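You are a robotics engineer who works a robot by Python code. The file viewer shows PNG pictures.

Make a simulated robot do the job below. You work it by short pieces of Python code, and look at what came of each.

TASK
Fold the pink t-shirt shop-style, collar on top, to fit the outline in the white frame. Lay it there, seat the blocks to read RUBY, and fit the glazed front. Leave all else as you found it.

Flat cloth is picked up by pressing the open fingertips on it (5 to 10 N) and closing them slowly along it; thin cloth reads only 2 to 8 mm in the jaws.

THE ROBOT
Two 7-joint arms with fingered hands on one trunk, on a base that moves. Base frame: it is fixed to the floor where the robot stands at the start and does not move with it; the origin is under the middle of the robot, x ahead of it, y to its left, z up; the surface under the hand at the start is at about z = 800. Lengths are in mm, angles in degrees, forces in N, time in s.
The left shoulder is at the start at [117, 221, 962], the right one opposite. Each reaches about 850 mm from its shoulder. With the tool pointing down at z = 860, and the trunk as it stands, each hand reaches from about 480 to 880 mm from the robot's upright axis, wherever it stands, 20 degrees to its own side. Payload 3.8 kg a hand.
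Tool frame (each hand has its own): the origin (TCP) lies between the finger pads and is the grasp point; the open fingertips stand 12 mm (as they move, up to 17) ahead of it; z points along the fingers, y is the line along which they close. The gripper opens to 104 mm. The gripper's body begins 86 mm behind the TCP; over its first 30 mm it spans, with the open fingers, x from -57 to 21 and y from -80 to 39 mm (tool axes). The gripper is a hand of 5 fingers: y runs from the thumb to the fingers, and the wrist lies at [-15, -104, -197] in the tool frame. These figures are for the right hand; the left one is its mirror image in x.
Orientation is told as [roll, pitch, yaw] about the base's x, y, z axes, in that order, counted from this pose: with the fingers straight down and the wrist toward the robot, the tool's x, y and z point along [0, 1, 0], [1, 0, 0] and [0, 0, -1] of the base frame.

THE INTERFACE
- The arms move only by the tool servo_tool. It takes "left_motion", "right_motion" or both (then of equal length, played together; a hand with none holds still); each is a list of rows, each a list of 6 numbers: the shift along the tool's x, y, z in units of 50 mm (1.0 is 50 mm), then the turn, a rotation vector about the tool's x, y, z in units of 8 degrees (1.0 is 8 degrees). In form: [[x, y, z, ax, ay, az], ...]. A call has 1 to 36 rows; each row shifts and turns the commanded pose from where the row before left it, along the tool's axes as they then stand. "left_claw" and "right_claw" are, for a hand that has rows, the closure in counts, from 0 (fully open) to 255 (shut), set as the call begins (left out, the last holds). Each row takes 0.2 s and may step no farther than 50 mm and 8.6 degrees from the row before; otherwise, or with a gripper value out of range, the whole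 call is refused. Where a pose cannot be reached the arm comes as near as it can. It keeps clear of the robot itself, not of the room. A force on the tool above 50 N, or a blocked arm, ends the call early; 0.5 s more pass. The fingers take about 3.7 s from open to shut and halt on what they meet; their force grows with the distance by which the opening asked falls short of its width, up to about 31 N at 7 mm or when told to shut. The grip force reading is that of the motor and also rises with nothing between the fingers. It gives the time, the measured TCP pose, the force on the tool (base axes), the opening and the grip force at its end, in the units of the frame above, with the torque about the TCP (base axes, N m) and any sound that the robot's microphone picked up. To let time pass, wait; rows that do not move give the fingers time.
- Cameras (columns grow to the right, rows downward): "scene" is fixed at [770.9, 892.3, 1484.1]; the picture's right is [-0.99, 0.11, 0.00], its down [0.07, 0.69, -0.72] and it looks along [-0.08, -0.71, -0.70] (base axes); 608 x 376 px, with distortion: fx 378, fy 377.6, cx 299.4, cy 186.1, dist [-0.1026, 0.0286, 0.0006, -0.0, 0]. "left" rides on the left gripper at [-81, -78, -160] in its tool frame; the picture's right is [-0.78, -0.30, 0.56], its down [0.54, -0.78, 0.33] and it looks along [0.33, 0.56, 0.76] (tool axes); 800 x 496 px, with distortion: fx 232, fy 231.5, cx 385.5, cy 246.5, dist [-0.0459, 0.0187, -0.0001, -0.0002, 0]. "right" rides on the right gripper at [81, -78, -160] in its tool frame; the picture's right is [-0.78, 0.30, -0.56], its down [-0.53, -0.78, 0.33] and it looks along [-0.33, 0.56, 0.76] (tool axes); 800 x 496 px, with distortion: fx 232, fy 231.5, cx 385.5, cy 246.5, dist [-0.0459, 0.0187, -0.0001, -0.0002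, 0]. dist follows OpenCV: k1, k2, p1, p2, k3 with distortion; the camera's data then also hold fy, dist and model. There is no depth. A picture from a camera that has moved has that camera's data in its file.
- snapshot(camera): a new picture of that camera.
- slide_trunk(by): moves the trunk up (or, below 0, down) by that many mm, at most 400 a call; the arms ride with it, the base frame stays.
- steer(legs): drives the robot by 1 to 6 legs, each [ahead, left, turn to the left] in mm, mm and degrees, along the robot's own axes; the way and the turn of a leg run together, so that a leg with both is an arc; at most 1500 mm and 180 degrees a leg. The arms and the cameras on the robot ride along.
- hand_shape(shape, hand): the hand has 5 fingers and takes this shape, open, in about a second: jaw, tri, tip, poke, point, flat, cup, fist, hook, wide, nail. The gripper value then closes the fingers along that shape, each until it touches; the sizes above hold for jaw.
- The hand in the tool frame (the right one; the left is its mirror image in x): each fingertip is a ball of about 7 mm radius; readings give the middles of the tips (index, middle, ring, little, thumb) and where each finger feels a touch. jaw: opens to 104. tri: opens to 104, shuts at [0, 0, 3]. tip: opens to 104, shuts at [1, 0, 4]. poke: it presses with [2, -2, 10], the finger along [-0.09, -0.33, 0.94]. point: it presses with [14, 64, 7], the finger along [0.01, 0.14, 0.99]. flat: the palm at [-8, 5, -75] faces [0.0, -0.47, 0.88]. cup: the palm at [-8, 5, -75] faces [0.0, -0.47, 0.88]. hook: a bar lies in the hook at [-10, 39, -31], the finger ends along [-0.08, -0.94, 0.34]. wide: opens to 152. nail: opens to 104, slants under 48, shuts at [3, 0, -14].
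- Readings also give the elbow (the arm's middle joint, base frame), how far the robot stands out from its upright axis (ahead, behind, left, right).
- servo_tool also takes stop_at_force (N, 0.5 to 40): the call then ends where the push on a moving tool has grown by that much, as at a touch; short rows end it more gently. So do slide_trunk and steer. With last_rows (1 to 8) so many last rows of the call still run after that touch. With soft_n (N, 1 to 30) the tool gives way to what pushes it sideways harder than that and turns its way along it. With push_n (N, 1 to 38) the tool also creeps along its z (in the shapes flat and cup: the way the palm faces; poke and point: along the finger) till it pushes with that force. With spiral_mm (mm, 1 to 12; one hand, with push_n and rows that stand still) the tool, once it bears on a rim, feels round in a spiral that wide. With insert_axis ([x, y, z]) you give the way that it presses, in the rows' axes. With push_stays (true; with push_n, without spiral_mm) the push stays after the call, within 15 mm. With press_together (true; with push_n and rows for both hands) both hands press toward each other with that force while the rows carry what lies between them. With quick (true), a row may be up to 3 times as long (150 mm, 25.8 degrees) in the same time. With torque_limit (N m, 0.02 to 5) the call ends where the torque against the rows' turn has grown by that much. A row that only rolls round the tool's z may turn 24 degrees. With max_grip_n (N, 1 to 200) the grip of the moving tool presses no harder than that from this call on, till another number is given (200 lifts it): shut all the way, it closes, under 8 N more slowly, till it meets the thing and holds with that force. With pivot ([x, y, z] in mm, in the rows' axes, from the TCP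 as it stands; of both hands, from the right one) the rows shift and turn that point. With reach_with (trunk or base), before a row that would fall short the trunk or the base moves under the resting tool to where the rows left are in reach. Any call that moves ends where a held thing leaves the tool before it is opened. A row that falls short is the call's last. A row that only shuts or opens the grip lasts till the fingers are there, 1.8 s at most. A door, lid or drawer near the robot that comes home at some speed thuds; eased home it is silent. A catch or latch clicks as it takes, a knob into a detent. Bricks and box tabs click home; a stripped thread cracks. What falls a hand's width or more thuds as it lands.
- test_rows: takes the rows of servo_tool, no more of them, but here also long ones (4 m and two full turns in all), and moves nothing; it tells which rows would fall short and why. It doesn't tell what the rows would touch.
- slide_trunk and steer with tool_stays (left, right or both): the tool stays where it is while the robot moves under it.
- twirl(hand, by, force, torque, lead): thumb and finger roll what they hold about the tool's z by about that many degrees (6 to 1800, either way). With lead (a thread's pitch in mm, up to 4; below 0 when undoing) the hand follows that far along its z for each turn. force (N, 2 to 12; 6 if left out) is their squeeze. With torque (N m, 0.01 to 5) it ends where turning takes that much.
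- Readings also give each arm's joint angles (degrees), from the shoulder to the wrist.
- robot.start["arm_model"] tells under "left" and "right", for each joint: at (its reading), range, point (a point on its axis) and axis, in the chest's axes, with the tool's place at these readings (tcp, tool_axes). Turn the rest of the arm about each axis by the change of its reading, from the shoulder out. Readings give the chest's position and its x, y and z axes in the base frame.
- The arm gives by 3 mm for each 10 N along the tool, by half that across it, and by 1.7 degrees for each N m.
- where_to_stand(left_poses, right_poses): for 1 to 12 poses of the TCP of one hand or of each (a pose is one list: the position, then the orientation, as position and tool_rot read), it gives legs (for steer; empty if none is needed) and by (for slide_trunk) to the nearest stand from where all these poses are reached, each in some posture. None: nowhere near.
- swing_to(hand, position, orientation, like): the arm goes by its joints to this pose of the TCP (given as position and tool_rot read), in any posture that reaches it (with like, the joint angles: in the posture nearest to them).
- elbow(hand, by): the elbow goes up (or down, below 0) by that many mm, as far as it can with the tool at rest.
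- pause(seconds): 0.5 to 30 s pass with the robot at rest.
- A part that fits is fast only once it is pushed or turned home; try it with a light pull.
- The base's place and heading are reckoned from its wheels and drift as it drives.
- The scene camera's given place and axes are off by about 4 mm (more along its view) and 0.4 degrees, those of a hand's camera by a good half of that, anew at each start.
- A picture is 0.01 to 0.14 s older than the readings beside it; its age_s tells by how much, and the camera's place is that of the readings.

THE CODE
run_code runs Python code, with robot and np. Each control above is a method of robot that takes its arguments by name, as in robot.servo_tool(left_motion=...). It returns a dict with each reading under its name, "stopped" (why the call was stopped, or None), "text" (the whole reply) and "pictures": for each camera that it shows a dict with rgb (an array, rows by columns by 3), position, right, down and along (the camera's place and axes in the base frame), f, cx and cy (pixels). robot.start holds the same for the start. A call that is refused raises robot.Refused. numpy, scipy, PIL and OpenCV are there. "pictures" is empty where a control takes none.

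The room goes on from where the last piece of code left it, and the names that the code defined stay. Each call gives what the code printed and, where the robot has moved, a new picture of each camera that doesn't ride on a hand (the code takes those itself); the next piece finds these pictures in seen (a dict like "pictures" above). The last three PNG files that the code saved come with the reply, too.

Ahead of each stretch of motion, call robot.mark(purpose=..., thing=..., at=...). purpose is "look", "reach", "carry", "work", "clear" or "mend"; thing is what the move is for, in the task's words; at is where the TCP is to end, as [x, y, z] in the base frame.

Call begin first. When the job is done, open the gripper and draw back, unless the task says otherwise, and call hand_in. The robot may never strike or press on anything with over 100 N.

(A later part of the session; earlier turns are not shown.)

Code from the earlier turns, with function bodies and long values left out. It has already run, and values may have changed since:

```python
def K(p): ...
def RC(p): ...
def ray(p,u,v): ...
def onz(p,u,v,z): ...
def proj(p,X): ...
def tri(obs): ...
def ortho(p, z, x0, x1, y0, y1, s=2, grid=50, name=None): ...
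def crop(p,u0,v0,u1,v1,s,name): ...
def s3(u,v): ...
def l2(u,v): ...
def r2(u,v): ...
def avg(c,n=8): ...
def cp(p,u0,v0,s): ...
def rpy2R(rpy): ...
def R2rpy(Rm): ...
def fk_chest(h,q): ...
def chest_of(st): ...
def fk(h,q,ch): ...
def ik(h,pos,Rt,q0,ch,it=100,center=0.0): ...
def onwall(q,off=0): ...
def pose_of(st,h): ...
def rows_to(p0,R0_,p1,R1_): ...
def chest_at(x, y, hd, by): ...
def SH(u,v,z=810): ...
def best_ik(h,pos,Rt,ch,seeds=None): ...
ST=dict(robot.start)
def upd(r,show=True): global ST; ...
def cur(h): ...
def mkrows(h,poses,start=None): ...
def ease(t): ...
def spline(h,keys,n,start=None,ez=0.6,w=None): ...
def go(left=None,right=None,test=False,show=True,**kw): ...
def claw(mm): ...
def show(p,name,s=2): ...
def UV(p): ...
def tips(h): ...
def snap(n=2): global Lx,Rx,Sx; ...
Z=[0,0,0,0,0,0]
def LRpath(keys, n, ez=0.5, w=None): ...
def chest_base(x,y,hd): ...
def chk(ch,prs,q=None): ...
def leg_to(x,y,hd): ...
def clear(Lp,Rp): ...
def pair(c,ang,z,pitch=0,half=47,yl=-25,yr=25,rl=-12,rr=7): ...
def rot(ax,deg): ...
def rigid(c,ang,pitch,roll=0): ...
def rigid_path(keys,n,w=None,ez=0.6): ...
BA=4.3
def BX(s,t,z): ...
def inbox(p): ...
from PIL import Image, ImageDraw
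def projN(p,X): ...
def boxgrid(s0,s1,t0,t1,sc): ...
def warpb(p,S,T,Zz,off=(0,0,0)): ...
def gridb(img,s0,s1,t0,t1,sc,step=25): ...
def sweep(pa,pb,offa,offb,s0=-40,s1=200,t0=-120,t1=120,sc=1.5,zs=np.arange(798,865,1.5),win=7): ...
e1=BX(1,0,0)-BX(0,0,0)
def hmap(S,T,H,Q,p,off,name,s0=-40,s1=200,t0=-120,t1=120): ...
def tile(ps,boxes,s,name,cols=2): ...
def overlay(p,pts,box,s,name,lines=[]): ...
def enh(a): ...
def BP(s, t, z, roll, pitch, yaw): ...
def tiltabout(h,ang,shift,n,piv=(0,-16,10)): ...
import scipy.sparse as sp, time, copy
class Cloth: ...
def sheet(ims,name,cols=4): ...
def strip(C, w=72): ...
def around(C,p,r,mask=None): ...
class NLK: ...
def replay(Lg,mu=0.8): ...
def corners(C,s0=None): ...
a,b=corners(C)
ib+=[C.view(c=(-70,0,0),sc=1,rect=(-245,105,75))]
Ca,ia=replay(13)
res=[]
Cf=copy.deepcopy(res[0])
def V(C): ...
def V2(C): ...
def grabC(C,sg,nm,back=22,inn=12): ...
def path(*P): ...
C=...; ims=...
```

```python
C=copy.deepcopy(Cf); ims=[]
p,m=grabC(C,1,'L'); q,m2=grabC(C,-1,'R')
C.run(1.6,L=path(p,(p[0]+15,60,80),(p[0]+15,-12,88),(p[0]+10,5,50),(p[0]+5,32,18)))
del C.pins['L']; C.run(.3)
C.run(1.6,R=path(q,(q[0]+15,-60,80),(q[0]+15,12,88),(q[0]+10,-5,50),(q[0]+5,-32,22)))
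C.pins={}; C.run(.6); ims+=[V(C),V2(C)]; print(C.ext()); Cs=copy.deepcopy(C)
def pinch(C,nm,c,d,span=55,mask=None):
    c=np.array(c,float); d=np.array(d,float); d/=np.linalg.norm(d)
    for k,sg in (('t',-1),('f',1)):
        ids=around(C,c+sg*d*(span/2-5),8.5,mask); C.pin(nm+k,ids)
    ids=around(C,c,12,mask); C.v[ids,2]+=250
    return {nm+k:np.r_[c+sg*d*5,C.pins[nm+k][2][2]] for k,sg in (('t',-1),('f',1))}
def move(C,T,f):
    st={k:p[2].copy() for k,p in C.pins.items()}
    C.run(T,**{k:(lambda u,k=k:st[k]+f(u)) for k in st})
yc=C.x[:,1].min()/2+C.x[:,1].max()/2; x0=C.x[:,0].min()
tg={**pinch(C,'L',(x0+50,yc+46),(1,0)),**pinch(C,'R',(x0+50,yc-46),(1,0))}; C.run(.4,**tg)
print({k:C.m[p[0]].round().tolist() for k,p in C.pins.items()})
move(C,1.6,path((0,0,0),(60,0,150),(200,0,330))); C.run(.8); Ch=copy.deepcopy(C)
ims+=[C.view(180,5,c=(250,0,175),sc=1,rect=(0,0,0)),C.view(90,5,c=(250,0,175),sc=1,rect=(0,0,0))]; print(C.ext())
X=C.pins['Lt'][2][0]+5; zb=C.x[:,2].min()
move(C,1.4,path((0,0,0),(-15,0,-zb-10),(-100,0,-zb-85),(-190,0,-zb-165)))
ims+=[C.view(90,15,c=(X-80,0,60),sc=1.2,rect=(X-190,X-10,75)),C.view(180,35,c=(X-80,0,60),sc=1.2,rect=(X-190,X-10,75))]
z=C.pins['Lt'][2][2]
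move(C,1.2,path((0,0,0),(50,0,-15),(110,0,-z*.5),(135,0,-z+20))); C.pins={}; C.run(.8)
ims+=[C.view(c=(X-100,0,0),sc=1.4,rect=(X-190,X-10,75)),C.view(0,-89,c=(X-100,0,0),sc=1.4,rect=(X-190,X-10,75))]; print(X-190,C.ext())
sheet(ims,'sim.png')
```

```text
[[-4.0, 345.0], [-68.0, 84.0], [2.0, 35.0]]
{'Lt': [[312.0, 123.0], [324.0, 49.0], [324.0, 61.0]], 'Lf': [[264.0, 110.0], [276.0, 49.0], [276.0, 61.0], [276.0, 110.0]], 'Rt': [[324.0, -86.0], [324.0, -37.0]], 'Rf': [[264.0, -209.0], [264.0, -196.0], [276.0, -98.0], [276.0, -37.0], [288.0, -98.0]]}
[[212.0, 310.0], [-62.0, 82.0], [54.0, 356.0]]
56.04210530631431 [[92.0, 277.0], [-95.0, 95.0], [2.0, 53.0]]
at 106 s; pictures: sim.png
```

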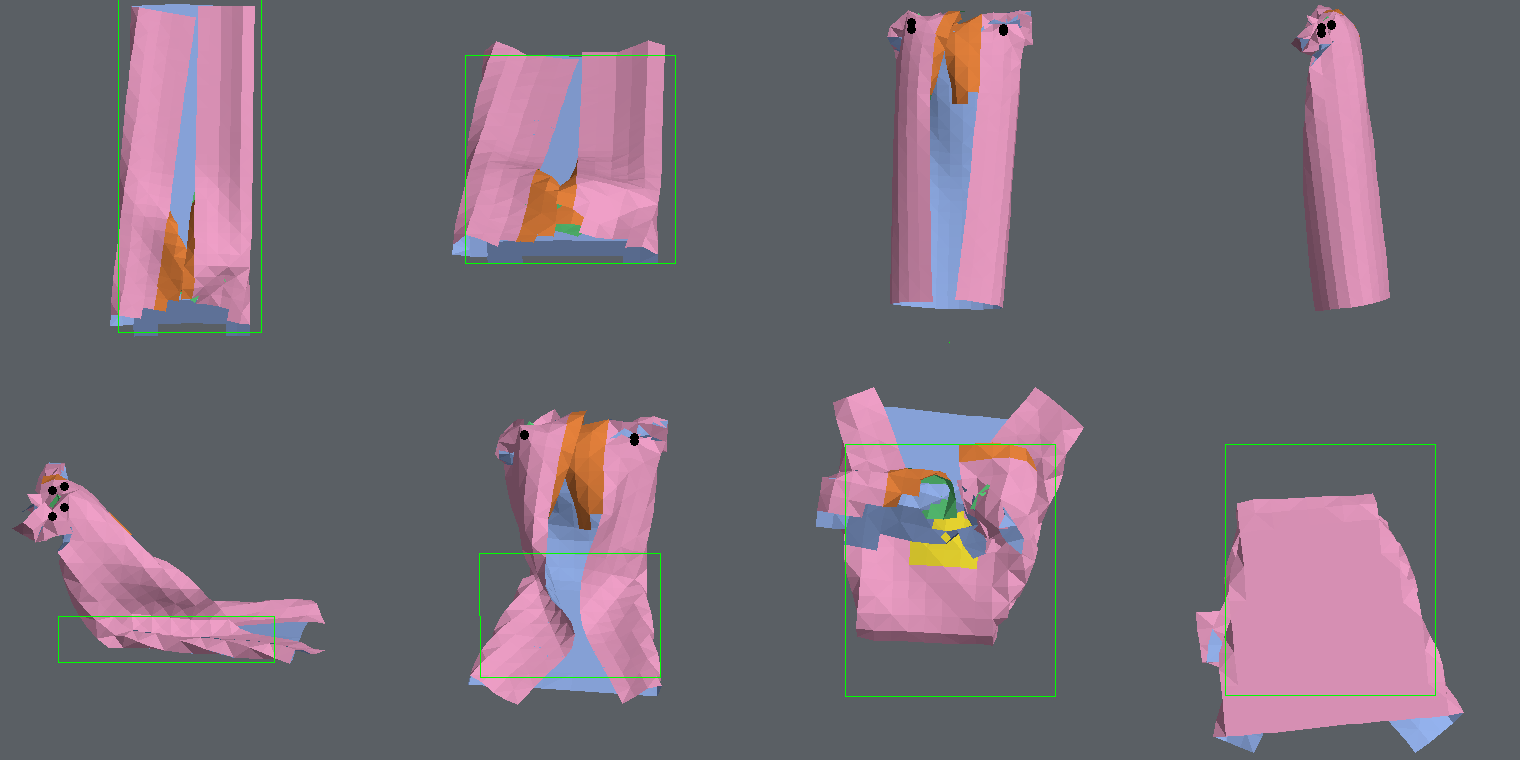

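```python
def mk(Lg=13,w=68):
    C=Cloth(Lg=Lg); C.K=NLK(C,Lg); strip(C,w); C.x[:,0]=348-C.x[:,0]; C.x[:,2]=24-C.x[:,2]; C.run(.8); return C
Cn=mk(); ims=[]
def VT(C,c=260,r=(172,352,75),el=90): return C.view(0,el,c=(c,0,0),sc=1.4,rect=r)
for off in (38,50):
    C=copy.deepcopy(Cn)
    tg={**pinch(C,'L',(off,46),(1,0)),**pinch(C,'R',(off,-46),(1,0))}; C.run(.4,**tg)
    print({k:C.m[p[0]].round().tolist() for k,p in C.pins.items()})
    D=352-2*off+8
    move(C,2.0,path((0,0,0),(35,0,70),(D*.5,0,112),(D-25,0,70),(D,0,14))); C.run(.2)
    ims+=[C.view(90,15,c=(260,0,30),sc=1.5,rect=(172,352,75))]
    C.pins={}; C.run(.8); ims+=[VT(C),VT(C,el=-89),C.view(90,15,c=(260,0,30),sc=1.5,rect=(172,352,75))]; print(C.ext())
    if off==38: Cx=C
sheet(ims,'sim.png')
```

```text
{'Lt': [[336.0, 49.0]], 'Lf': [[288.0, -184.0], [288.0, 49.0], [288.0, 98.0]], 'Rt': [[336.0, -49.0]], 'Rf': [[288.0, -98.0], [288.0, -86.0], [288.0, -49.0], [288.0, -37.0], [288.0, 184.0]]}
[[196.0, 393.0], [-72.0, 77.0], [2.0, 28.0]]
{'Lt': [[324.0, 49.0], [324.0, 98.0]], 'Lf': [[276.0, -184.0], [276.0, 49.0], [276.0, 98.0]], 'Rt': [[324.0, -98.0], [324.0, -49.0]], 'Rf': [[276.0, -98.0], [276.0, -86.0], [276.0, -49.0], [276.0, -37.0], [276.0, 184.0]]}
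[[196.0, 366.0], [-73.0, 74.0], [2.0, 35.0]]
at 106 s; pictures: sim.png
```

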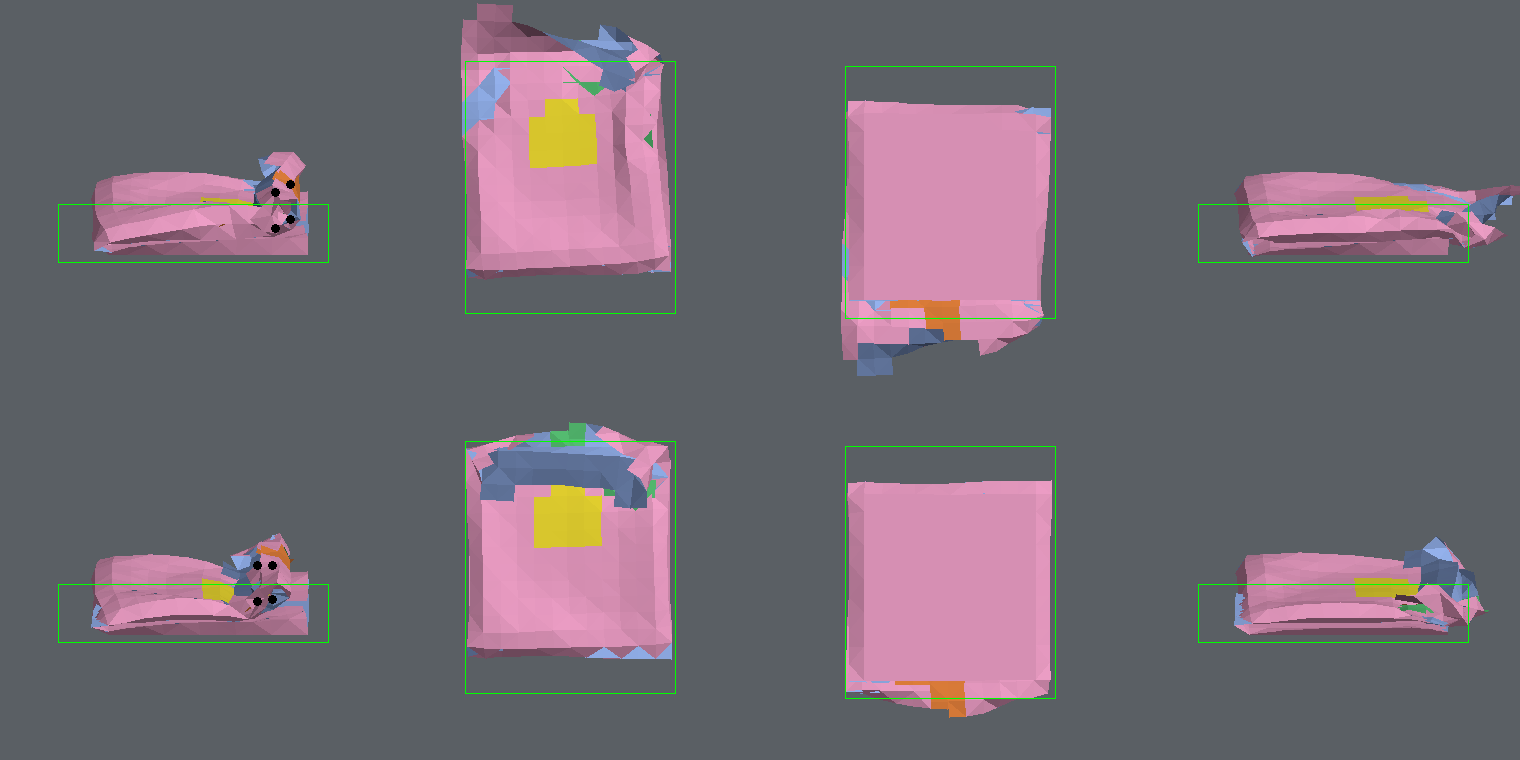

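```python
S_,T_=boxgrid(-50,215,-125,125,3)
a=gridb(warpb(Lx,S_,T_,822),-50,215,-125,125,3); b=gridb(warpb(Rx,S_,T_,820),-50,215,-125,125,3)
Image.fromarray(np.hstack([a,b])).save('o820.png')
S,T,H,Q=sweep(Lx,Rx,e1*1+[0,0,1.5],e1*0+[0,0,-1.5],win=5)
hmap(S,T,H,Q,Lx,e1*1,'h.png')
ortho(Sx,800,380,1000,300,800,2,50,'tab.png')
```

```text
180 [34, 37, 2, 29, -1, -2, -2, 31, 14, 7, 44]
160 [23, 44, -2, -2, 1, -2, -2, -2, 22, 7, 34]
140 [10, 11, 56, 64, 26, 4, 7, 10, 7, 8, 2]
120 [22, 25, 31, 28, 28, 22, 20, 19, 20, 22, 16]
100 [26, 29, 32, 31, 26, 22, 25, 22, 28, 29, 14]
80 [32, 31, 32, 28, 26, 19, 20, 25, 37, 26, 14]
60 [61, 28, 37, 31, 25, 22, 17, 41, 43, 19, 8]
40 [19, 32, 38, 34, 35, 31, 31, 38, 40, 5, 4]
20 [14, 35, 40, 34, 34, 31, 29, 37, 43, 26, -1]
0 [14, 38, 41, 55, 62, 28, 59, 41, 41, 56, 1]
-20 [-2, 64, 64, 62, 47, 46, -1, 1, 23, 55, 49]
at 106 s; pictures: o820.png, h.png, tab.png
```

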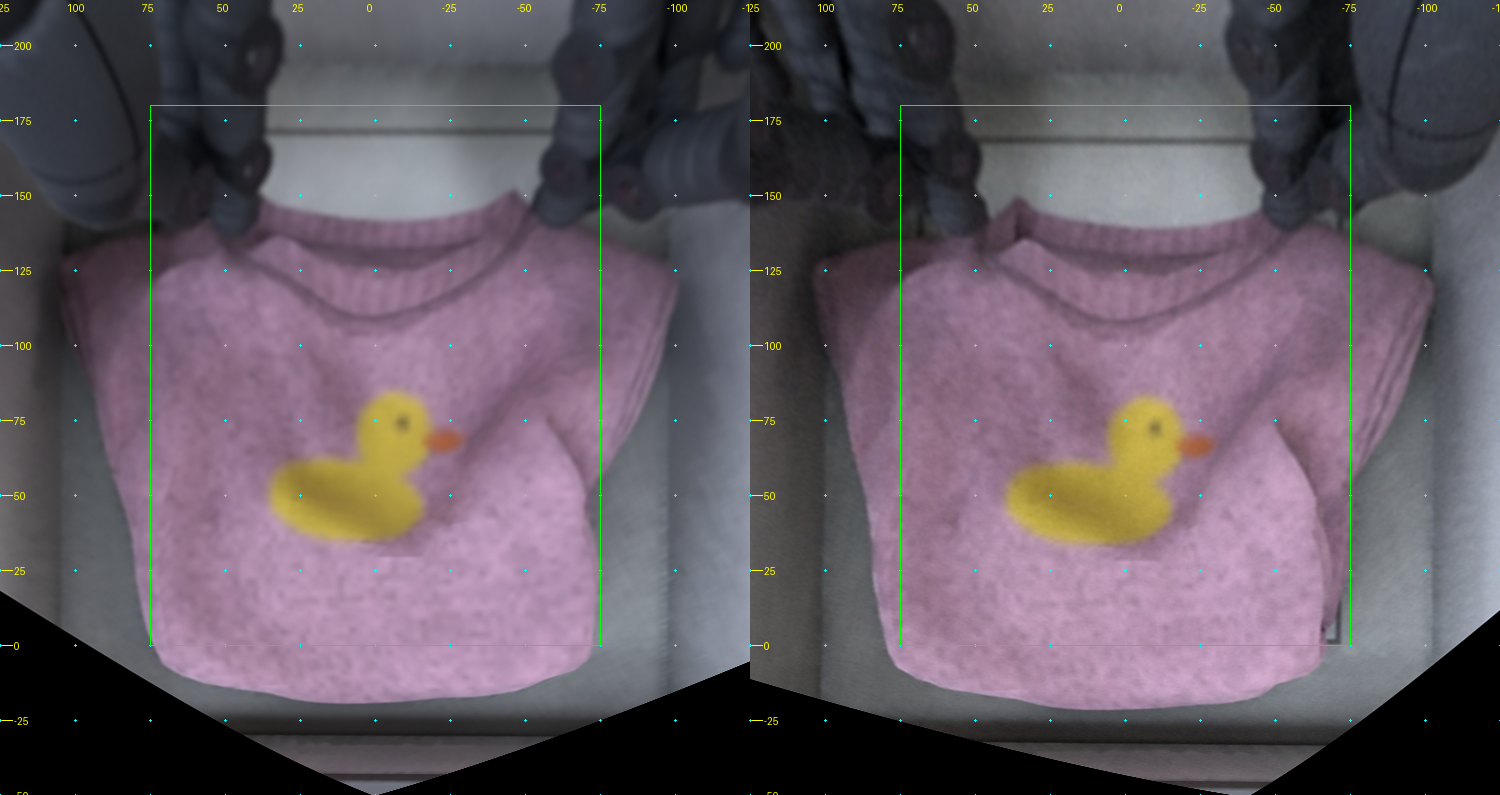

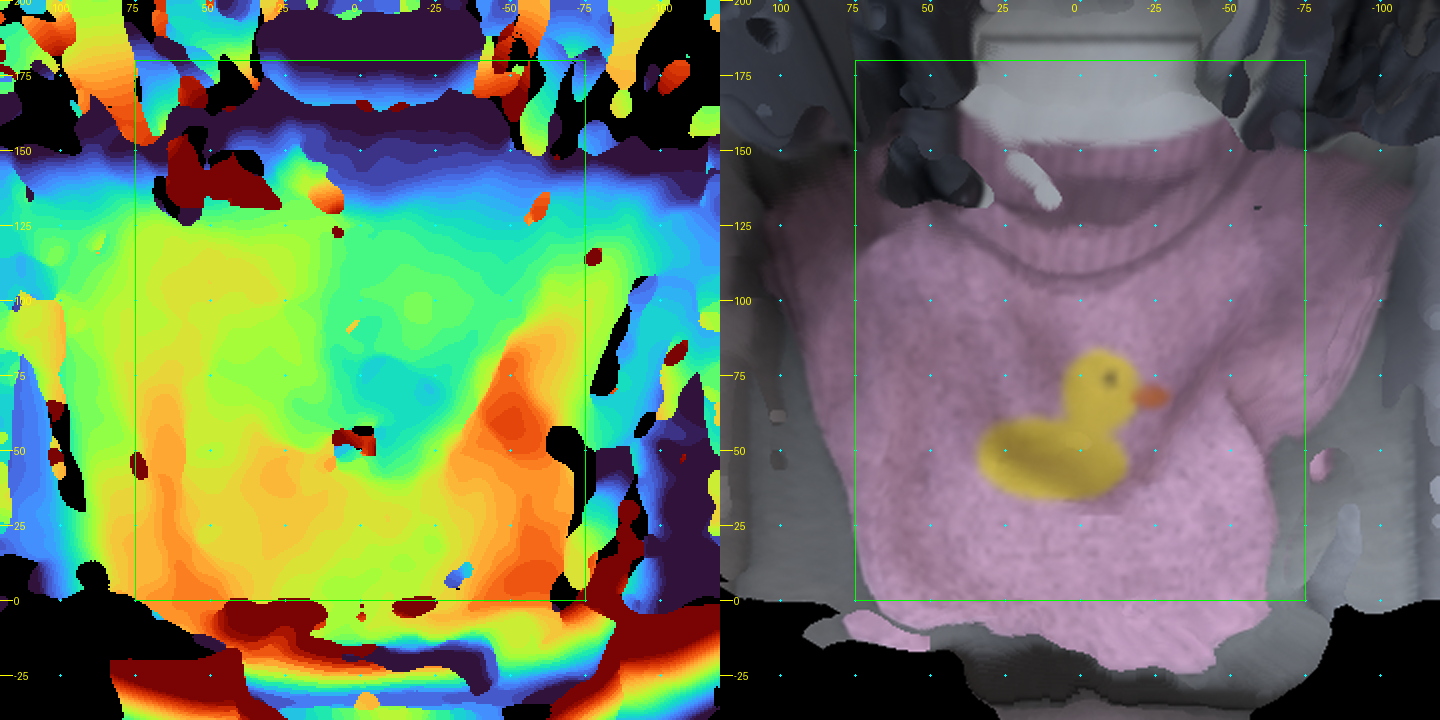

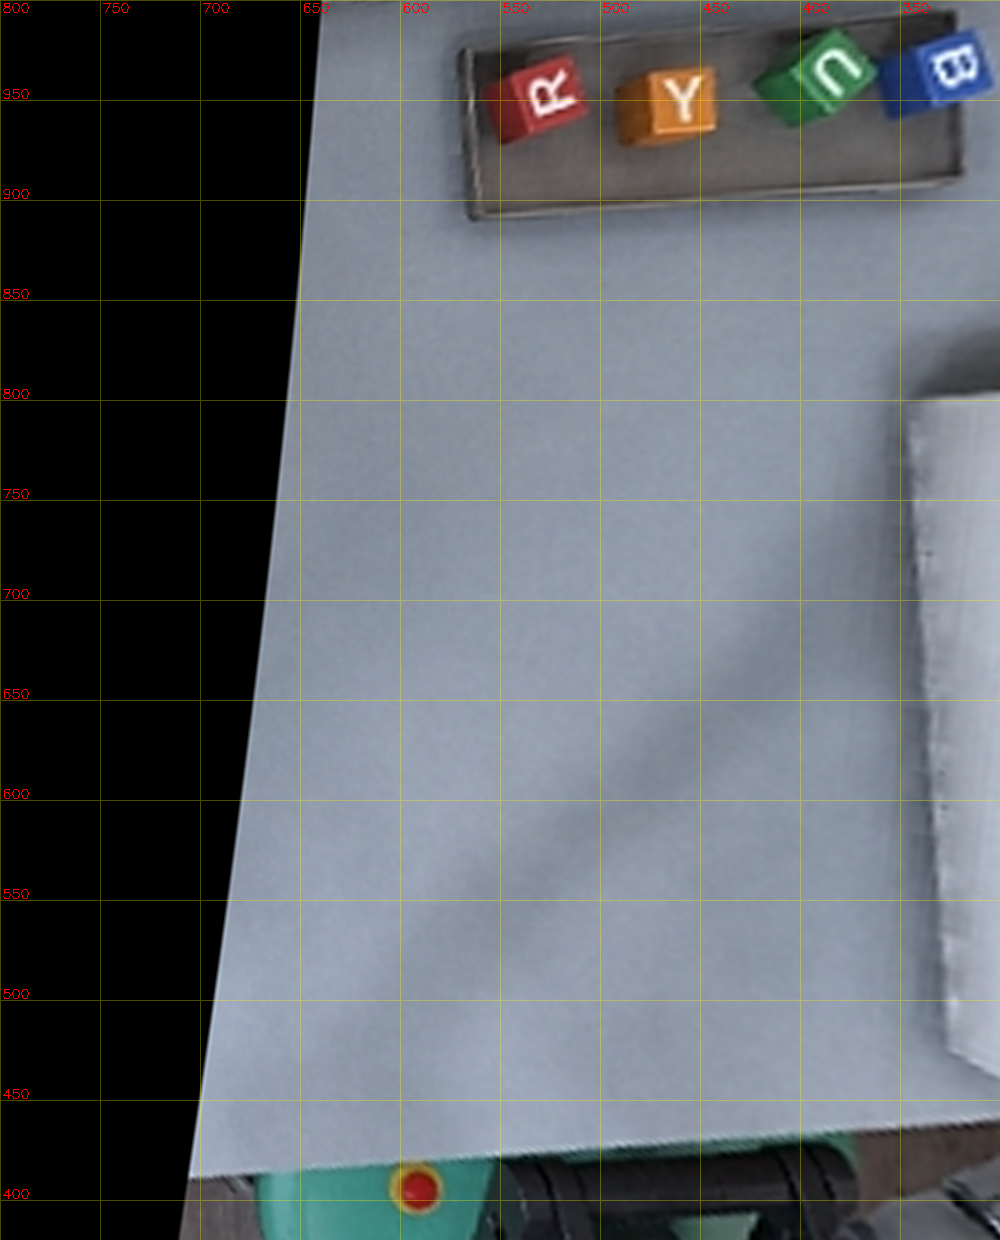

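```python
def HP(p,ang,yaw,tilt=0,roll=0,pitch=0):
    # ang: work direction; yaw: hand's own yaw; tilt: about tool x; roll/pitch: about the work axes
    return (np.array(p,float),rot([0,0,1],ang)@rot([0,1,0],pitch)@rot([1,0,0],roll)@rpy2R([0,0,yaw])@rot([1,0,0],tilt))
for yl,yr,rl,rr in [(-25,32,-3,0),(-30,35,-3,0),(-30,35,-4,2),(-33,38,-3,1)]:
    Lp=HP(BX(126,52,825),BA,yl,8,rl); Rp=HP(BX(126,-55,820),BA,yr,8,rr); print(yl,yr,rl,rr,clear([Lp],[Rp]))
P0=np.array([462.,530]); SA=14.
def SX(d,w,z): 
    a=np.radians(SA); return np.array([P0[0]+d*np.cos(a)-w*np.sin(a),P0[1]+d*np.sin(a)+w*np.cos(a),z])
def two(d,z,pitch=0,half=52,y=32): return (HP(SX(d,half,z),SA,-y,0,-4,pitch),HP(SX(d,-half,z),SA,y,0,4,pitch))
keys=[two(250,1200,-45),two(370,1115,-35),two(200,980,-15),two(45,825),two(55,815,0,95,15),
      (HP(SX(70,-15,890),SA,-30,0,-15),HP(SX(55,-95,815),SA,30,0,10)),(HP(SX(55,95,900),SA,-30,0,-10),HP(SX(70,15,890),SA,30,0,15)),
      two(38,818,0,46),two(170,920,0,46),two(290,830,0,46),two(200,1060,-20,46)]
print([clear([a],[b]) for a,b in keys])
for b in [(70,345,15),(90,345,20),(110,340,20)]:
    print(b); chk(chest_base(*b),keys)
print('box'); chk(chest_of(ST),[(HP(BX(s,52,z),BA,-30,0,-4,p),HP(BX(s,-52,z),BA,35,0,2,p)) for s,z,p in [(40,980,-15),(70,1100,-30),(100,1200,-45),(120,1200,-45)]])
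```

```text
42.]
right [ 834.  569. 1115.] [-17. -31.  52.] err 0 [128.   7. -62.  49.  58. -56.   5.] el [ 511.  225. 1053.]
   cam dist 72.0
left [643. 629. 980.] [  5. -15. -19.] err 0 [117.  52. -65. 105.  79. -70.  20.] el [263. 846. 991.]
right [669. 528. 980.] [ -5. -15.  47.] err 0 [118.  27. -66.  98.  63. -77.  36.] el [529. 125. 999.]
   cam dist 72.0
left [493. 591. 825.] [ -3.  -2. -18.] err 0 [103.  72. -68. 137.  78. -66.  36.] el [166. 879. 953.]
right [518. 490. 825.] [ 3. -2. 46.] err 0 [108.  38. -76. 129.  63. -79.  61.] el [520.  75. 951.]
   cam dist 72.0
left [492. 635. 815.] [-4. -1. -1.] err 0 [101.  77. -68. 139.  71. -70.  50.] el [142. 882. 954.]
right [538. 451. 815.] [ 4. -1. 29.] err 0 [113.  43. -82. 132.  61. -83.  77.] el [512.  52. 970.]
   cam dist 97.0
left [534. 532. 890.] [-13.  -7. -15.] err 0 [106.  60. -63. 130.  81. -67.  45.] el [229. 863. 955.]
right [538. 451. 815.] [ 9. -5. 44.] err 0 [100.  50. -70. 134.  62. -71.  58.] el [491.  14. 926.]
   cam dist 117.0
left [492. 635. 900.] [ -9.  -5. -16.] err 0 [103.  79. -56. 131.  96. -68.  26.] el [133. 882. 965.]
right [526. 561. 890.] [13. -7. 43.] err 0 [111.  28. -70. 118.  64. -75.  66.] el [531. 122. 963.]
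   cam dist 90.0
left [488. 584. 818.] [ -3.  -2. -18.] err 0 [ 98.  72. -65. 139.  76. -67.  37.] el [169. 879. 945.]
right [510. 495. 818.] [ 3. -2. 46.] err 0 [110.  37. -79. 130.  62. -77.  64.] el [521.  78. 957.]
   cam dist 60.0
left [616. 616. 920.] [ -3.  -2. -18.] err 0 [112.  50. -64. 104.  85. -77.  22.] el [271. 843. 972.]
right [638. 526. 920.] [ 3. -2. 46.] err 0 [118.  28. -73.  97.  76. -77.  40.] el [528. 123. 999.]
   cam dist 60.0
left [732. 645. 830.] [ -3.  -2. -18.] err 0 [103.  35. -65.  76.  78. -68.   5.] el [331. 796. 933.]
right [755. 556. 830.] [ 3. -2. 46.] err 0 [108.  17. -72.  68.  70. -66.  21.] el [533. 180. 948.]
   cam dist 60.0
left [ 645.  623. 1060.] [  8. -19. -20.] err 0 [121.  46. -57.  99.  77. -77.  17.] el [ 286.  830. 1010.]
right [ 667.  534. 1060.] [ -8. -19.  48.] err 0 [127.  24. -65.  92.  66. -78.  34.] el [ 521.  139. 1044.]
   cam dist 60.0
(90, 345, 20)
left [ 692.  641. 1200.] [ 25. -39. -29.] err 0 [133.  37. -61.  88.  70. -60.  10.] el [ 285.  817. 1061.]
right [ 717.  540. 1200.] [-25. -39.  57.] err 0 [133.  27. -60.  90.  51. -73.  25.] el [ 547.  159. 1070.]
   cam dist 72.0
left [ 808.  670. 1115.] [ 17. -31. -24.] err 0 [127.  22. -64.  58.  75. -55.  -7.] el [ 349.  762. 1045.]
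right [ 834.  569. 1115.] [-17. -31.  52.] err 0 [126.  19. -62.  65.  55. -62.  13.] el [ 556.  205. 1041.]
   cam dist 72.0
left [643. 629. 980.] [  5. -15. -19.] err 0 [118.  47. -65. 105.  79. -69.  20.] el [263. 849. 994.]
right [669. 528. 980.] [ -5. -15.  47.] err 0 [119.  36. -67. 107.  65. -79.  41.] el [ 560.  120. 1003.]
   cam dist 72.0
left [493. 591. 825.] [ -3.  -2. -18.] err 0 [104.  66. -69. 137.  78. -67.  36.] el [170. 882. 950.]
right [518. 490. 825.] [ 3. -2. 46.] err 0 [110.  45. -77. 136.  63. -80.  67.] el [553.  81. 960.]
   cam dist 72.0
left [492. 635. 815.] [-4. -1. -1.] err 0 [103.  71. -70. 139.  70. -71.  50.] el [146. 885. 951.]
right [538. 451. 815.] [ 4. -1. 29.] err 0 [116.  50. -83. 139.  62. -85.  82.] el [543.  58. 977.]
   cam dist 97.0
left [534. 532. 890.] [-13.  -7. -15.] err 0 [107.  54. -64. 129.  80. -67.  46.] el [231. 866. 955.]
right [538. 451. 815.] [ 9. -5. 44.] err 0 [ 99.  59. -69. 141.  62. -72.  63.] el [518.  15. 933.]
   cam dist 117.0
left [492. 635. 900.] [ -9.  -5. -16.] err 0 [105.  73. -58. 131.  95. -69.  27.] el [137. 886. 962.]
right [526. 561. 890.] [13. -7. 43.] err 0 [111.  35. -70. 126.  64. -78.  71.] el [565. 129. 968.]
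   cam dist 90.0
left [488. 584. 818.] [ -3.  -2. -18.] err 0 [100.  66. -67. 139.  75. -68.  38.] el [173. 881. 941.]
right [510. 495. 818.] [ 3. -2. 46.] err 0 [111.  44. -79. 137.  62. -80.  70.] el [554.  87. 962.]
   cam dist 60.0
left [616. 616. 920.] [ -3.  -2. -18.] err 0 [113.  45. -66. 104.  85. -76.  22.] el [271. 846. 976.]
right [638. 526. 920.] [ 3. -2. 46.] err 0 [119.  37. -72. 106.  76. -79.  45.] el [560. 119. 999.]
   cam dist 60.0
left [732. 645. 830.] [ -3.  -2. -18.] err 0 [104.  30. -67.  76.  78. -67.   6.] el [331. 799. 936.]
right [755. 556. 830.] [ 3. -2. 46.] err 0 [106.  28. -72.  82.  68. -68.  28.] el [568. 164. 943.]
   cam dist 60.0
left [ 645.  623. 1060.] [  8. -19. -20.] err 0 [122.  41. -58.  99.  78. -76.  18.] el [ 283.  833. 1015.]
right [ 667.  534. 1060.] [ -8. -19.  48.] err 0 [128.  32. -65. 100.  67. -82.  38.] el [ 554.  137. 1044.]
   cam dist 60.0
(110, 340, 20)
left [ 692.  641. 1200.] [ 25. -39. -29.] err 0 [133.  41. -61.  92.  72. -61.  11.] el [ 290.  822. 1059.]
right [ 717.  540. 1200.] [-25. -39.  57.] err 0 [133.  26. -60.  92.  51. -76.  28.] el [ 566.  157. 1073.]
   cam dist 72.0
left [ 808.  670. 1115.] [ 17. -31. -24.] err 0 [127.  26. -64.  65.  75. -56.  -4.] el [ 354.  776. 1041.]
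right [ 834.  569. 1115.] [-17. -31.  52.] err 0 [126.  20. -62.  69.  54. -64.  17.] el [ 577.  196. 1040.]
   cam dist 72.0
left [643. 629. 980.] [  5. -15. -19.] err 0 [118.  50. -65. 109.  81. -69.  21.] el [266. 853. 994.]
right [669. 528. 980.] [ -5. -15.  47.] err 0 [120.  36. -67. 109.  65. -81.  45.] el [ 580.  118. 1008.]
   cam dist 72.0
left [493. 591. 825.] [ -3.  -2. -18.] err 0 [104.  71. -69. 141.  79. -66.  36.] el [167. 880. 954.]
right [518. 490. 825.] [ 3. -2. 46.] err 0 [112.  42. -78. 138.  63. -81.  72.] el [576.  87. 968.]
   cam dist 72.0
left [492. 635. 815.] [-4. -1. -1.] err 0 [102.  76. -69. 143.  72. -70.  50.] el [142. 881. 954.]
right [538. 451. 815.] [ 4. -1. 29.] err 0 [118.  47. -85. 141.  63. -86.  87.] el [567.  64. 987.]
   cam dist 97.0
left [534. 532. 890.] [-13.  -7. -15.] err 0 [107.  58. -63. 133.  82. -67.  47.] el [232. 867. 957.]
right [538. 451. 815.] [ 9. -5. 44.] err 6 [102.  57. -72. 143.  61. -74.  67.] el [544.  18. 938.]
   cam dist 117.0
left [492. 635. 900.] [ -9.  -5. -16.] err 0 [104.  77. -56. 134.  98. -68.  26.] el [132. 881. 965.]
right [526. 561. 890.] [13. -7. 43.] err 0 [114.  33. -72. 127.  64. -79.  75.] el [586. 134. 977.]
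   cam dist 90.0
left [488. 584. 818.] [ -3.  -2. -18.] err 0 [ 99.  70. -65. 143.  77. -67.  38.] el [170. 879. 944.]
right [510. 495. 818.] [ 3. -2. 46.] err 0 [114.  41. -81. 138.  62. -81.  74.] el [578.  94. 972.]
   cam dist 60.0
left [616. 616. 920.] [ -3.  -2. -18.] err 0 [112.  49. -65. 108.  86. -77.  23.] el [275. 850. 974.]
right [638. 526. 920.] [ 3. -2. 46.] err 0 [120.  36. -73. 109.  76. -79.  49.] el [ 580.  116. 1004.]
   cam dist 60.0
left [732. 645. 830.] [ -3.  -2. -18.] err 0 [103.  34. -67.  82.  78. -68.   8.] el [335. 809. 932.]
right [755. 556. 830.] [ 3. -2. 46.] err 0 [107.  29. -73.  86.  67. -69.  32.] el [588. 155. 945.]
   cam dist 60.0
left [ 645.  623. 1060.] [  8. -19. -20.] err 0 [121.  44. -57. 103.  79. -76.  19.] el [ 289.  838. 1013.]
right [ 667.  534. 1060.] [ -8. -19.  48.] err 0 [130.  32. -66. 102.  68. -83.  42.] el [ 572.  134. 1051.]
   cam dist 60.0
box
left [626. 269. 980.] [  4. -15. -27.] err 0 [127.  40. -75. 109.  71. -72.  43.] el [ 361.  619. 1032.]
right [634. 166. 980.] [ -7. -13.  40.] err 0 [118.  48. -65. 110.  76. -74.  25.] el [ 389. -187.  997.]
   cam dist 68.0
left [ 656.  272. 1100.] [ 13. -28. -30.] err 0 [130.  34. -66. 100.  64. -74.  34.] el [ 371.  596. 1053.]
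right [ 664.  168. 1100.] [-17. -25.  44.] err 0 [125.  42. -59. 101.  70. -74.  19.] el [ 401. -162. 1029.]
   cam dist 68.0
left [ 686.  274. 1200.] [ 24. -40. -36.] err 0 [131.  27. -58.  90.  53. -71.  24.] el [ 383.  567. 1064.]
right [ 694.  170. 1200.] [-29. -36.  50.] err 0 [127.  35. -52.  92.  61. -70.  10.] el [ 414. -132. 1046.]
   cam dist 68.0
left [ 706.  275. 1200.] [ 24. -40. -36.] err 0 [129.  25. -56.  86.  51. -70.  21.] el [ 391.  556. 1057.]
right [ 714.  172. 1200.] [-29. -36.  50.] err 0 [126.  32. -51.  87.  59. -69.   7.] el [ 421. -120. 1043.]
   cam dist 68.0
at 106 s; pictures: none, as the robot has not moved
```

```python
robot.mark(purpose='mend',thing='pink t-shirt',at=BX(126,52,825).round().tolist())
Lg_=HP(BX(126,52,849),BA,-30,8,-3); Rg_=HP(BX(126,-54,844),BA,35,7,1)
L=spline('left',[Lg_],6); R=spline('right',[Rg_],6)
L+=spline('left',[(Lg_[0]-[0,0,18],Lg_[1])],3,start=Lg_); R+=spline('right',[(Rg_[0]-[0,0,19],Rg_[1])],3,start=Rg_)
print(clear(L,R))
assert min(clear(L,R))>=42
r=go(L,R,left_claw=claw(40),right_claw=claw(40))
r=robot.servo_tool(left_motion=[Z]*5,right_motion=[Z]*5,push_n=8); upd(r)
snap(3); A1=(Lx,Rx)
print(inbox(cur('left')[0]),inbox(cur('right')[0]))
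tile([Lx,Rx],[(300,150,620,420),(180,150,500,420)],2.5,'p.png')
```

```text
[53, 51, 49, 46, 44, 43, 43, 43, 43]
t 108.7 stopped: None
  left [712.3, 275.3, 830.8] [-2.9, 6.4, -26.0] F [0.5, 0.1, -0.1] gap 40.9 gf 0.1 el [408.0, 553.0, 993.1] q [117.9, 24.5, -86.0, 75.1, 84.2, -68.1, 23.8]
  right [719.5, 169.4, 824.9] [0.7, 6.1, 38.9] F [0.0, 0.0, 0.3] gap 40.6 gf 0.1 el [434.2, -116.9, 955.0] q [108.4, 32.7, -72.9, 79.2, 79.2, -73.6, 10.3]
 extra {"left joints allow a turn about the tool's z of": [60.0, -80.0], "right joints allow a turn about the tool's z of": [80.0, -60.0]}
t 110.4 stopped: None
  left [711.1, 275.8, 823.6] [-2.7, 5.9, -25.9] F [1.4, 0.2, 7.5] gap 39.6 gf 0.0 el [406.8, 555.9, 988.9] q [117.0, 25.1, -86.2, 76.1, 83.1, -67.1, 24.3]
  right [717.8, 169.5, 817.6] [0.7, 5.8, 39.0] F [0.8, 0.8, 7.6] gap 39.6 gf 0.1 el [433.0, -119.0, 951.0] q [107.4, 33.0, -73.0, 79.9, 78.6, -72.7, 10.5]
 extra {'left_mean force': [0.82, -0.02, 4.27], 'right_mean force': [0.44, 0.35, 4.24], "left joints allow a turn about the tool's z of": [60.0, -80.0], "right joints allow a turn about the tool's z of": [80.0, -60.0]}
[125.4  52.  823.6] [124.1 -54.5 817.6]
at 110 s; pictures: scene, p.png
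```

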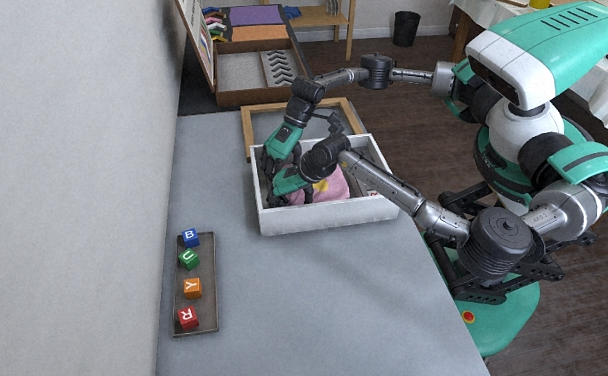

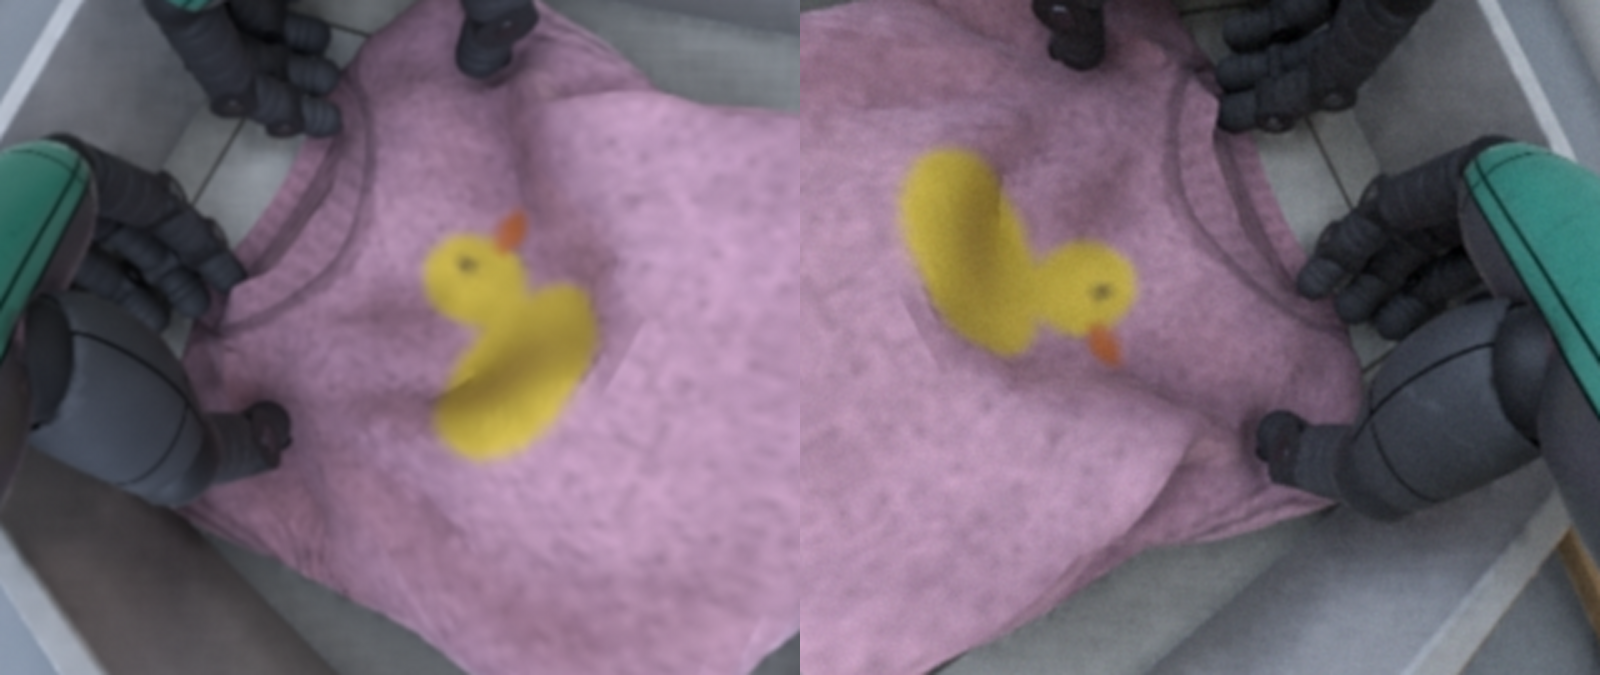

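```python
e2=BX(0,1,0)-BX(0,0,0)
L=tiltabout('left',-4,-6*e2,7,piv=(0,0,10)); R=tiltabout('right',-4,6*e2,7,piv=(0,0,10))
L+=[L[-1]]*3; R+=[R[-1]]*3
print(clear(L,R))
r=go(L,R,left_claw=255,right_claw=255,push_n=8)
print(r['left_fingertips'],r['right_fingertips'])
snap(2); A1=(Lx,Rx)
L=spline('left',[HP(BX(112,47,885),BA,-30,0,-3)],5); R=spline('right',[HP(BX(112,-49,879),BA,35,0,1)],5)
r=go(L,R)
snap(3)
print(r['left_fingertips'],r['right_fingertips'])
tile([A1[0],A1[1],Lx,Rx],[(300,150,620,420),(180,150,500,420)]*2,2.5,'p0.png'); crop(Sx,225,120,365,225,8,'Sc.png')
```

```text
[45, 45, 45, 45, 45, 45, 45, 45, 45, 45]
t 112.9 stopped: None
  left [709.3, 270.2, 823.7] [-2.6, 2.3, -25.7] F [-1.5, 1.2, 7.6] gap 0.3 gf 30.7 el [403.1, 565.2, 986.0] q [116.5, 27.1, -86.2, 80.6, 80.0, -64.0, 27.7]
  right [716.1, 175.1, 818.2] [0.7, 2.3, 39.2] F [-0.6, -0.7, 7.5] gap 0.0 gf 31.1 el [427.9, -127.8, 945.1] q [106.0, 35.0, -72.3, 83.6, 77.0, -69.4, 12.2]
 extra {'left_mean force': [-0.55, 0.73, 7.5], 'right_mean force': [-0.68, -0.75, 7.7], "left joints allow a turn about the tool's z of": [70.0, -90.0], "right joints allow a turn about the tool's z of": [90.0, -70.0]}
[[-5.7, 0.3, 2.7], [8.3, 1.5, 2.5], [26.8, -0.6, 0.7], [42.7, 0.8, -11.5], [1.4, -15.2, 1.9]] [[5.4, -0.7, 3.7], [-11.9, 0.0, 3.8], [-27.5, 0.5, -0.2], [-42.9, 1.5, -12.0], [-0.8, -15.9, 2.3]]
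t 114.4 stopped: None
  left [698.9, 269.7, 880.4] [-2.8, -1.6, -25.8] F [0.0, -0.8, -0.4] gap 0.0 gf 30.9 el [394.9, 578.1, 1003.0] q [119.8, 29.9, -82.3, 85.5, 79.9, -66.5, 29.9]
  right [706.9, 173.6, 873.8] [1.0, -0.4, 39.1] F [-0.4, 1.0, -0.3] gap 0.0 gf 30.8 el [424.9, -135.8, 962.0] q [109.3, 36.6, -68.4, 86.9, 78.6, -73.1, 13.8]
 extra {"left joints allow a turn about the tool's z of": [80.0, -110.0], "right joints allow a turn about the tool's z of": [100.0, -80.0]}
[[-6.0, 0.9, 3.5], [11.9, 0.4, 3.7], [26.8, -0.6, 0.7], [42.7, 0.8, -11.5], [1.3, -13.9, 2.3]] [[5.4, -0.7, 3.7], [-11.9, 0.0, 3.8], [-27.5, 0.5, -0.2], [-42.9, 1.5, -12.0], [-1.3, -15.3, 2.0]]
at 116 s; pictures: scene, p0.png, Sc.png
```

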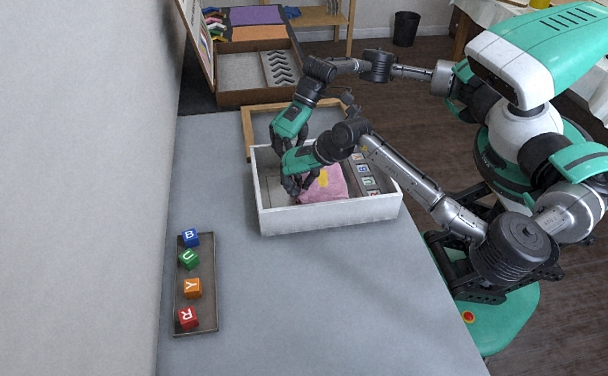

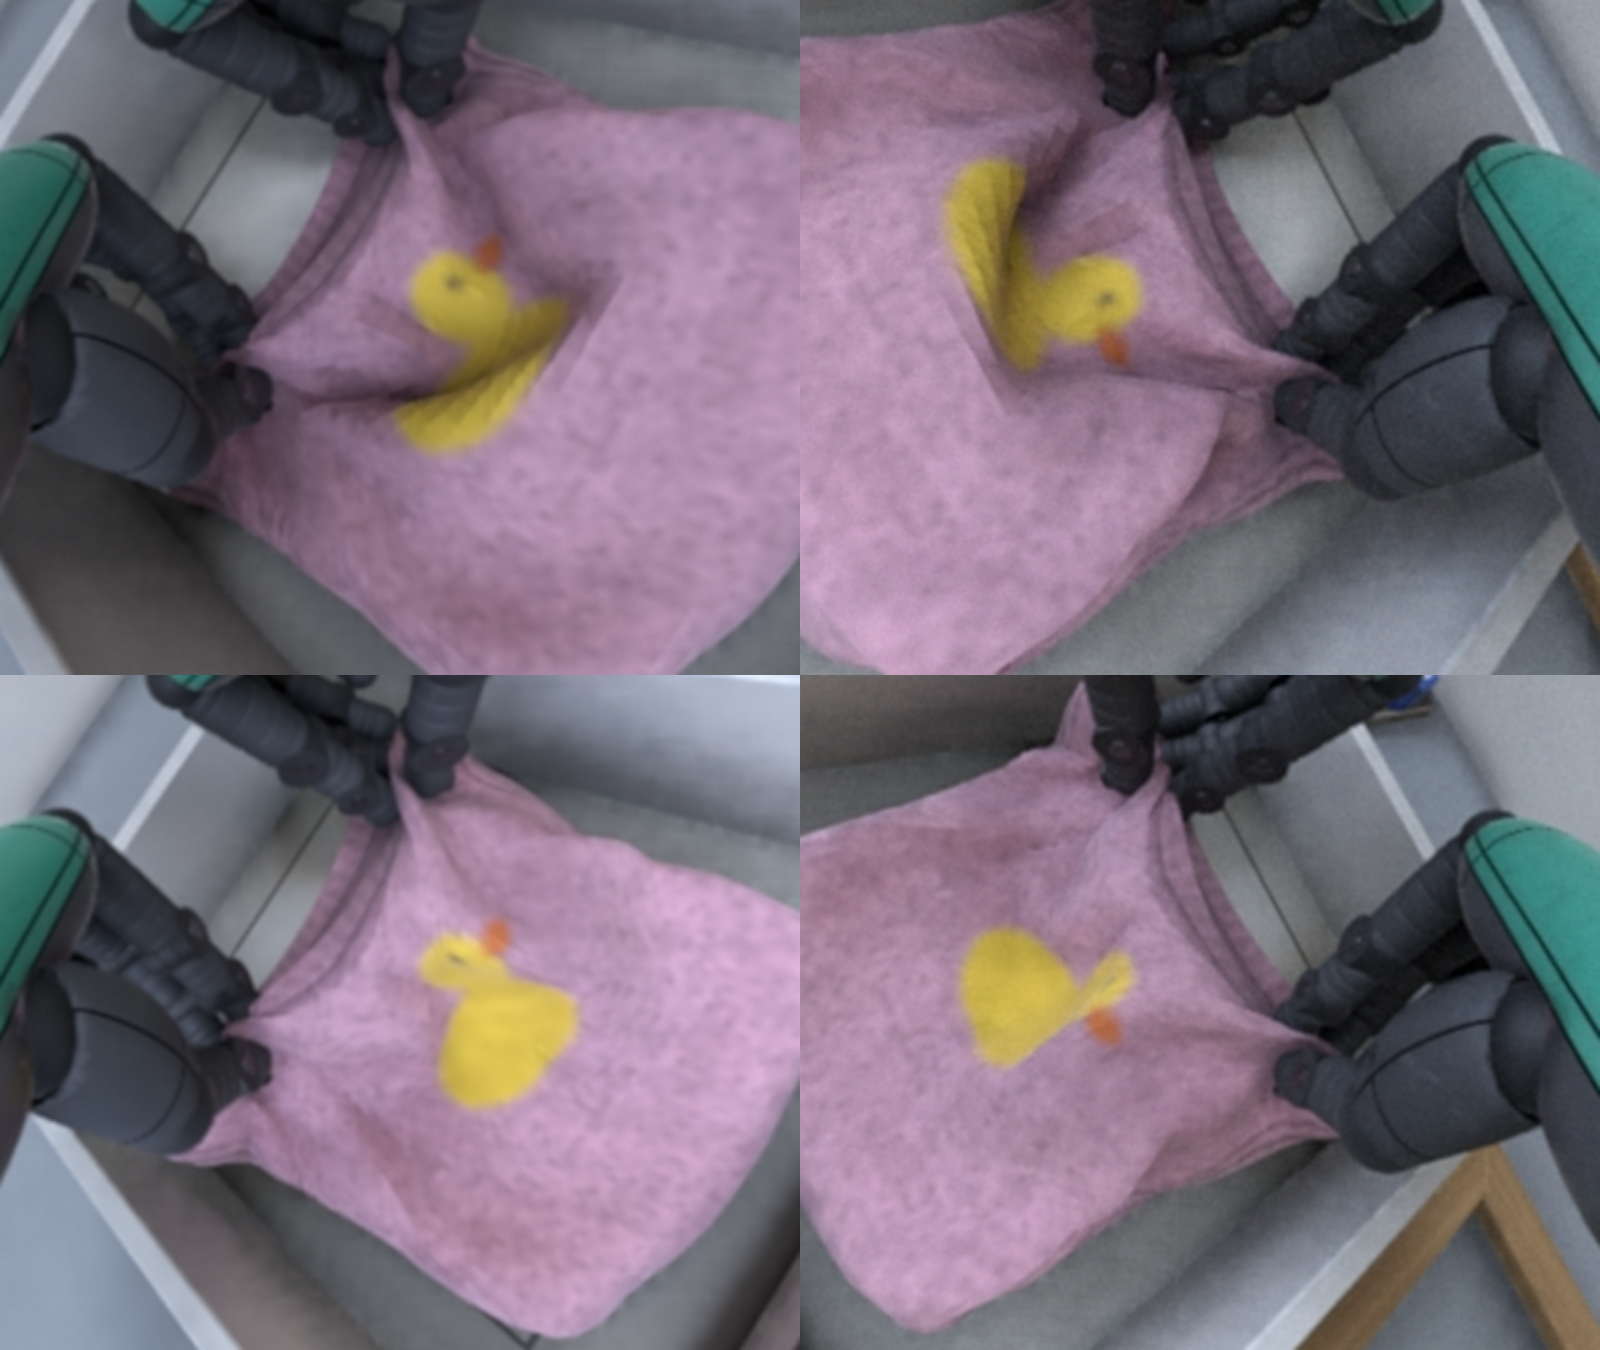

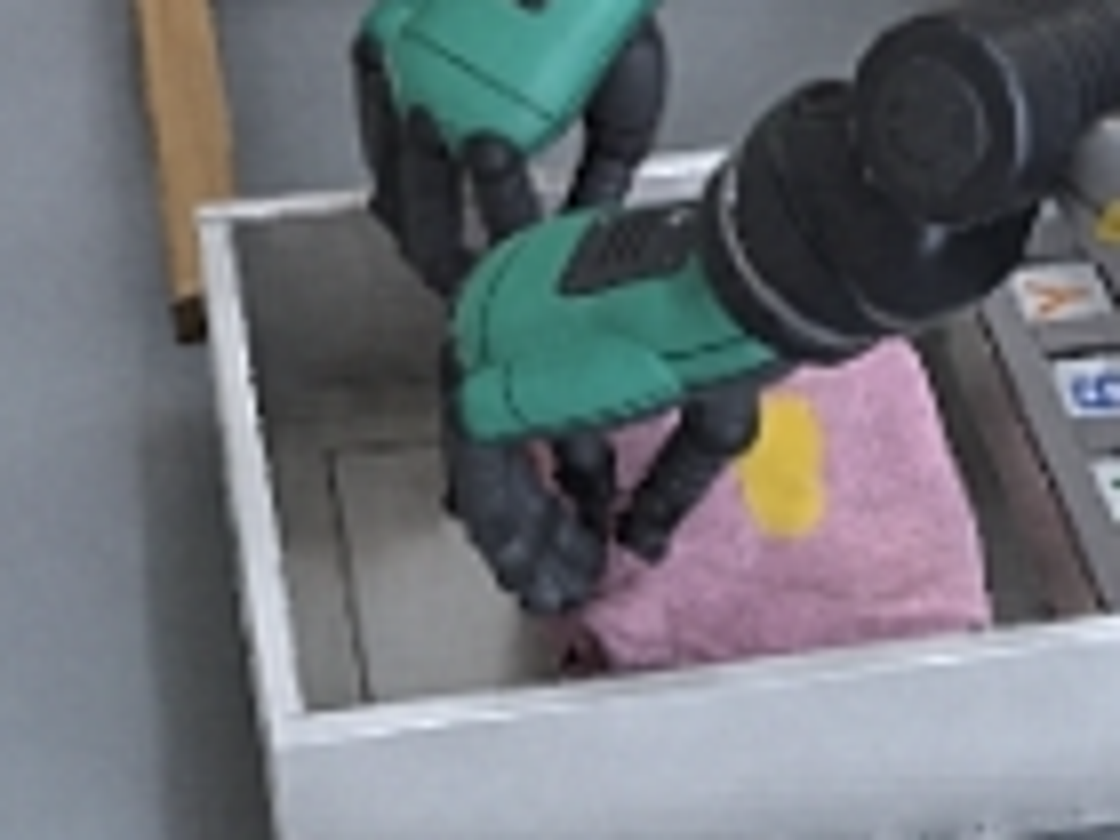

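```python
L=spline('left',[HP(BX(75,47,935),BA,-30,0,-3,-5),HP(BX(55,47,985),BA,-30,0,-3,-12)],6)
R=spline('right',[HP(BX(75,-49,929),BA,35,0,1,-5),HP(BX(55,-49,979),BA,35,0,1,-12)],6)
print(clear(L,R))
r=go(L,R)
snap(3)
tile([Lx,Rx],[(300,150,680,470),(120,150,500,470)],2.1,'p0.png'); crop(Sx,235,100,395,235,7,'Sc.png')
```

```text
[49, 49, 49, 49, 49, 49]
t 118.1 stopped: None
  left [642.3, 265.3, 984.8] [3.6, -11.7, -26.3] F [-0.3, -0.6, -0.8] gap 0.0 gf 30.9 el [367.8, 604.0, 1046.1] q [130.2, 35.8, -78.5, 101.6, 76.0, -72.0, 39.6]
  right [647.7, 169.6, 978.8] [-6.3, -10.5, 40.0] F [-0.7, 0.5, 0.2] gap 0.0 gf 30.9 el [401.9, -170.0, 996.1] q [117.5, 44.1, -63.7, 104.6, 76.7, -76.9, 22.8]
 extra {"left joints allow a turn about the tool's z of": [120.0, -140.0], "right joints allow a turn about the tool's z of": [100.0, -110.0]}
at 118 s; pictures: scene, p0.png, Sc.png
```

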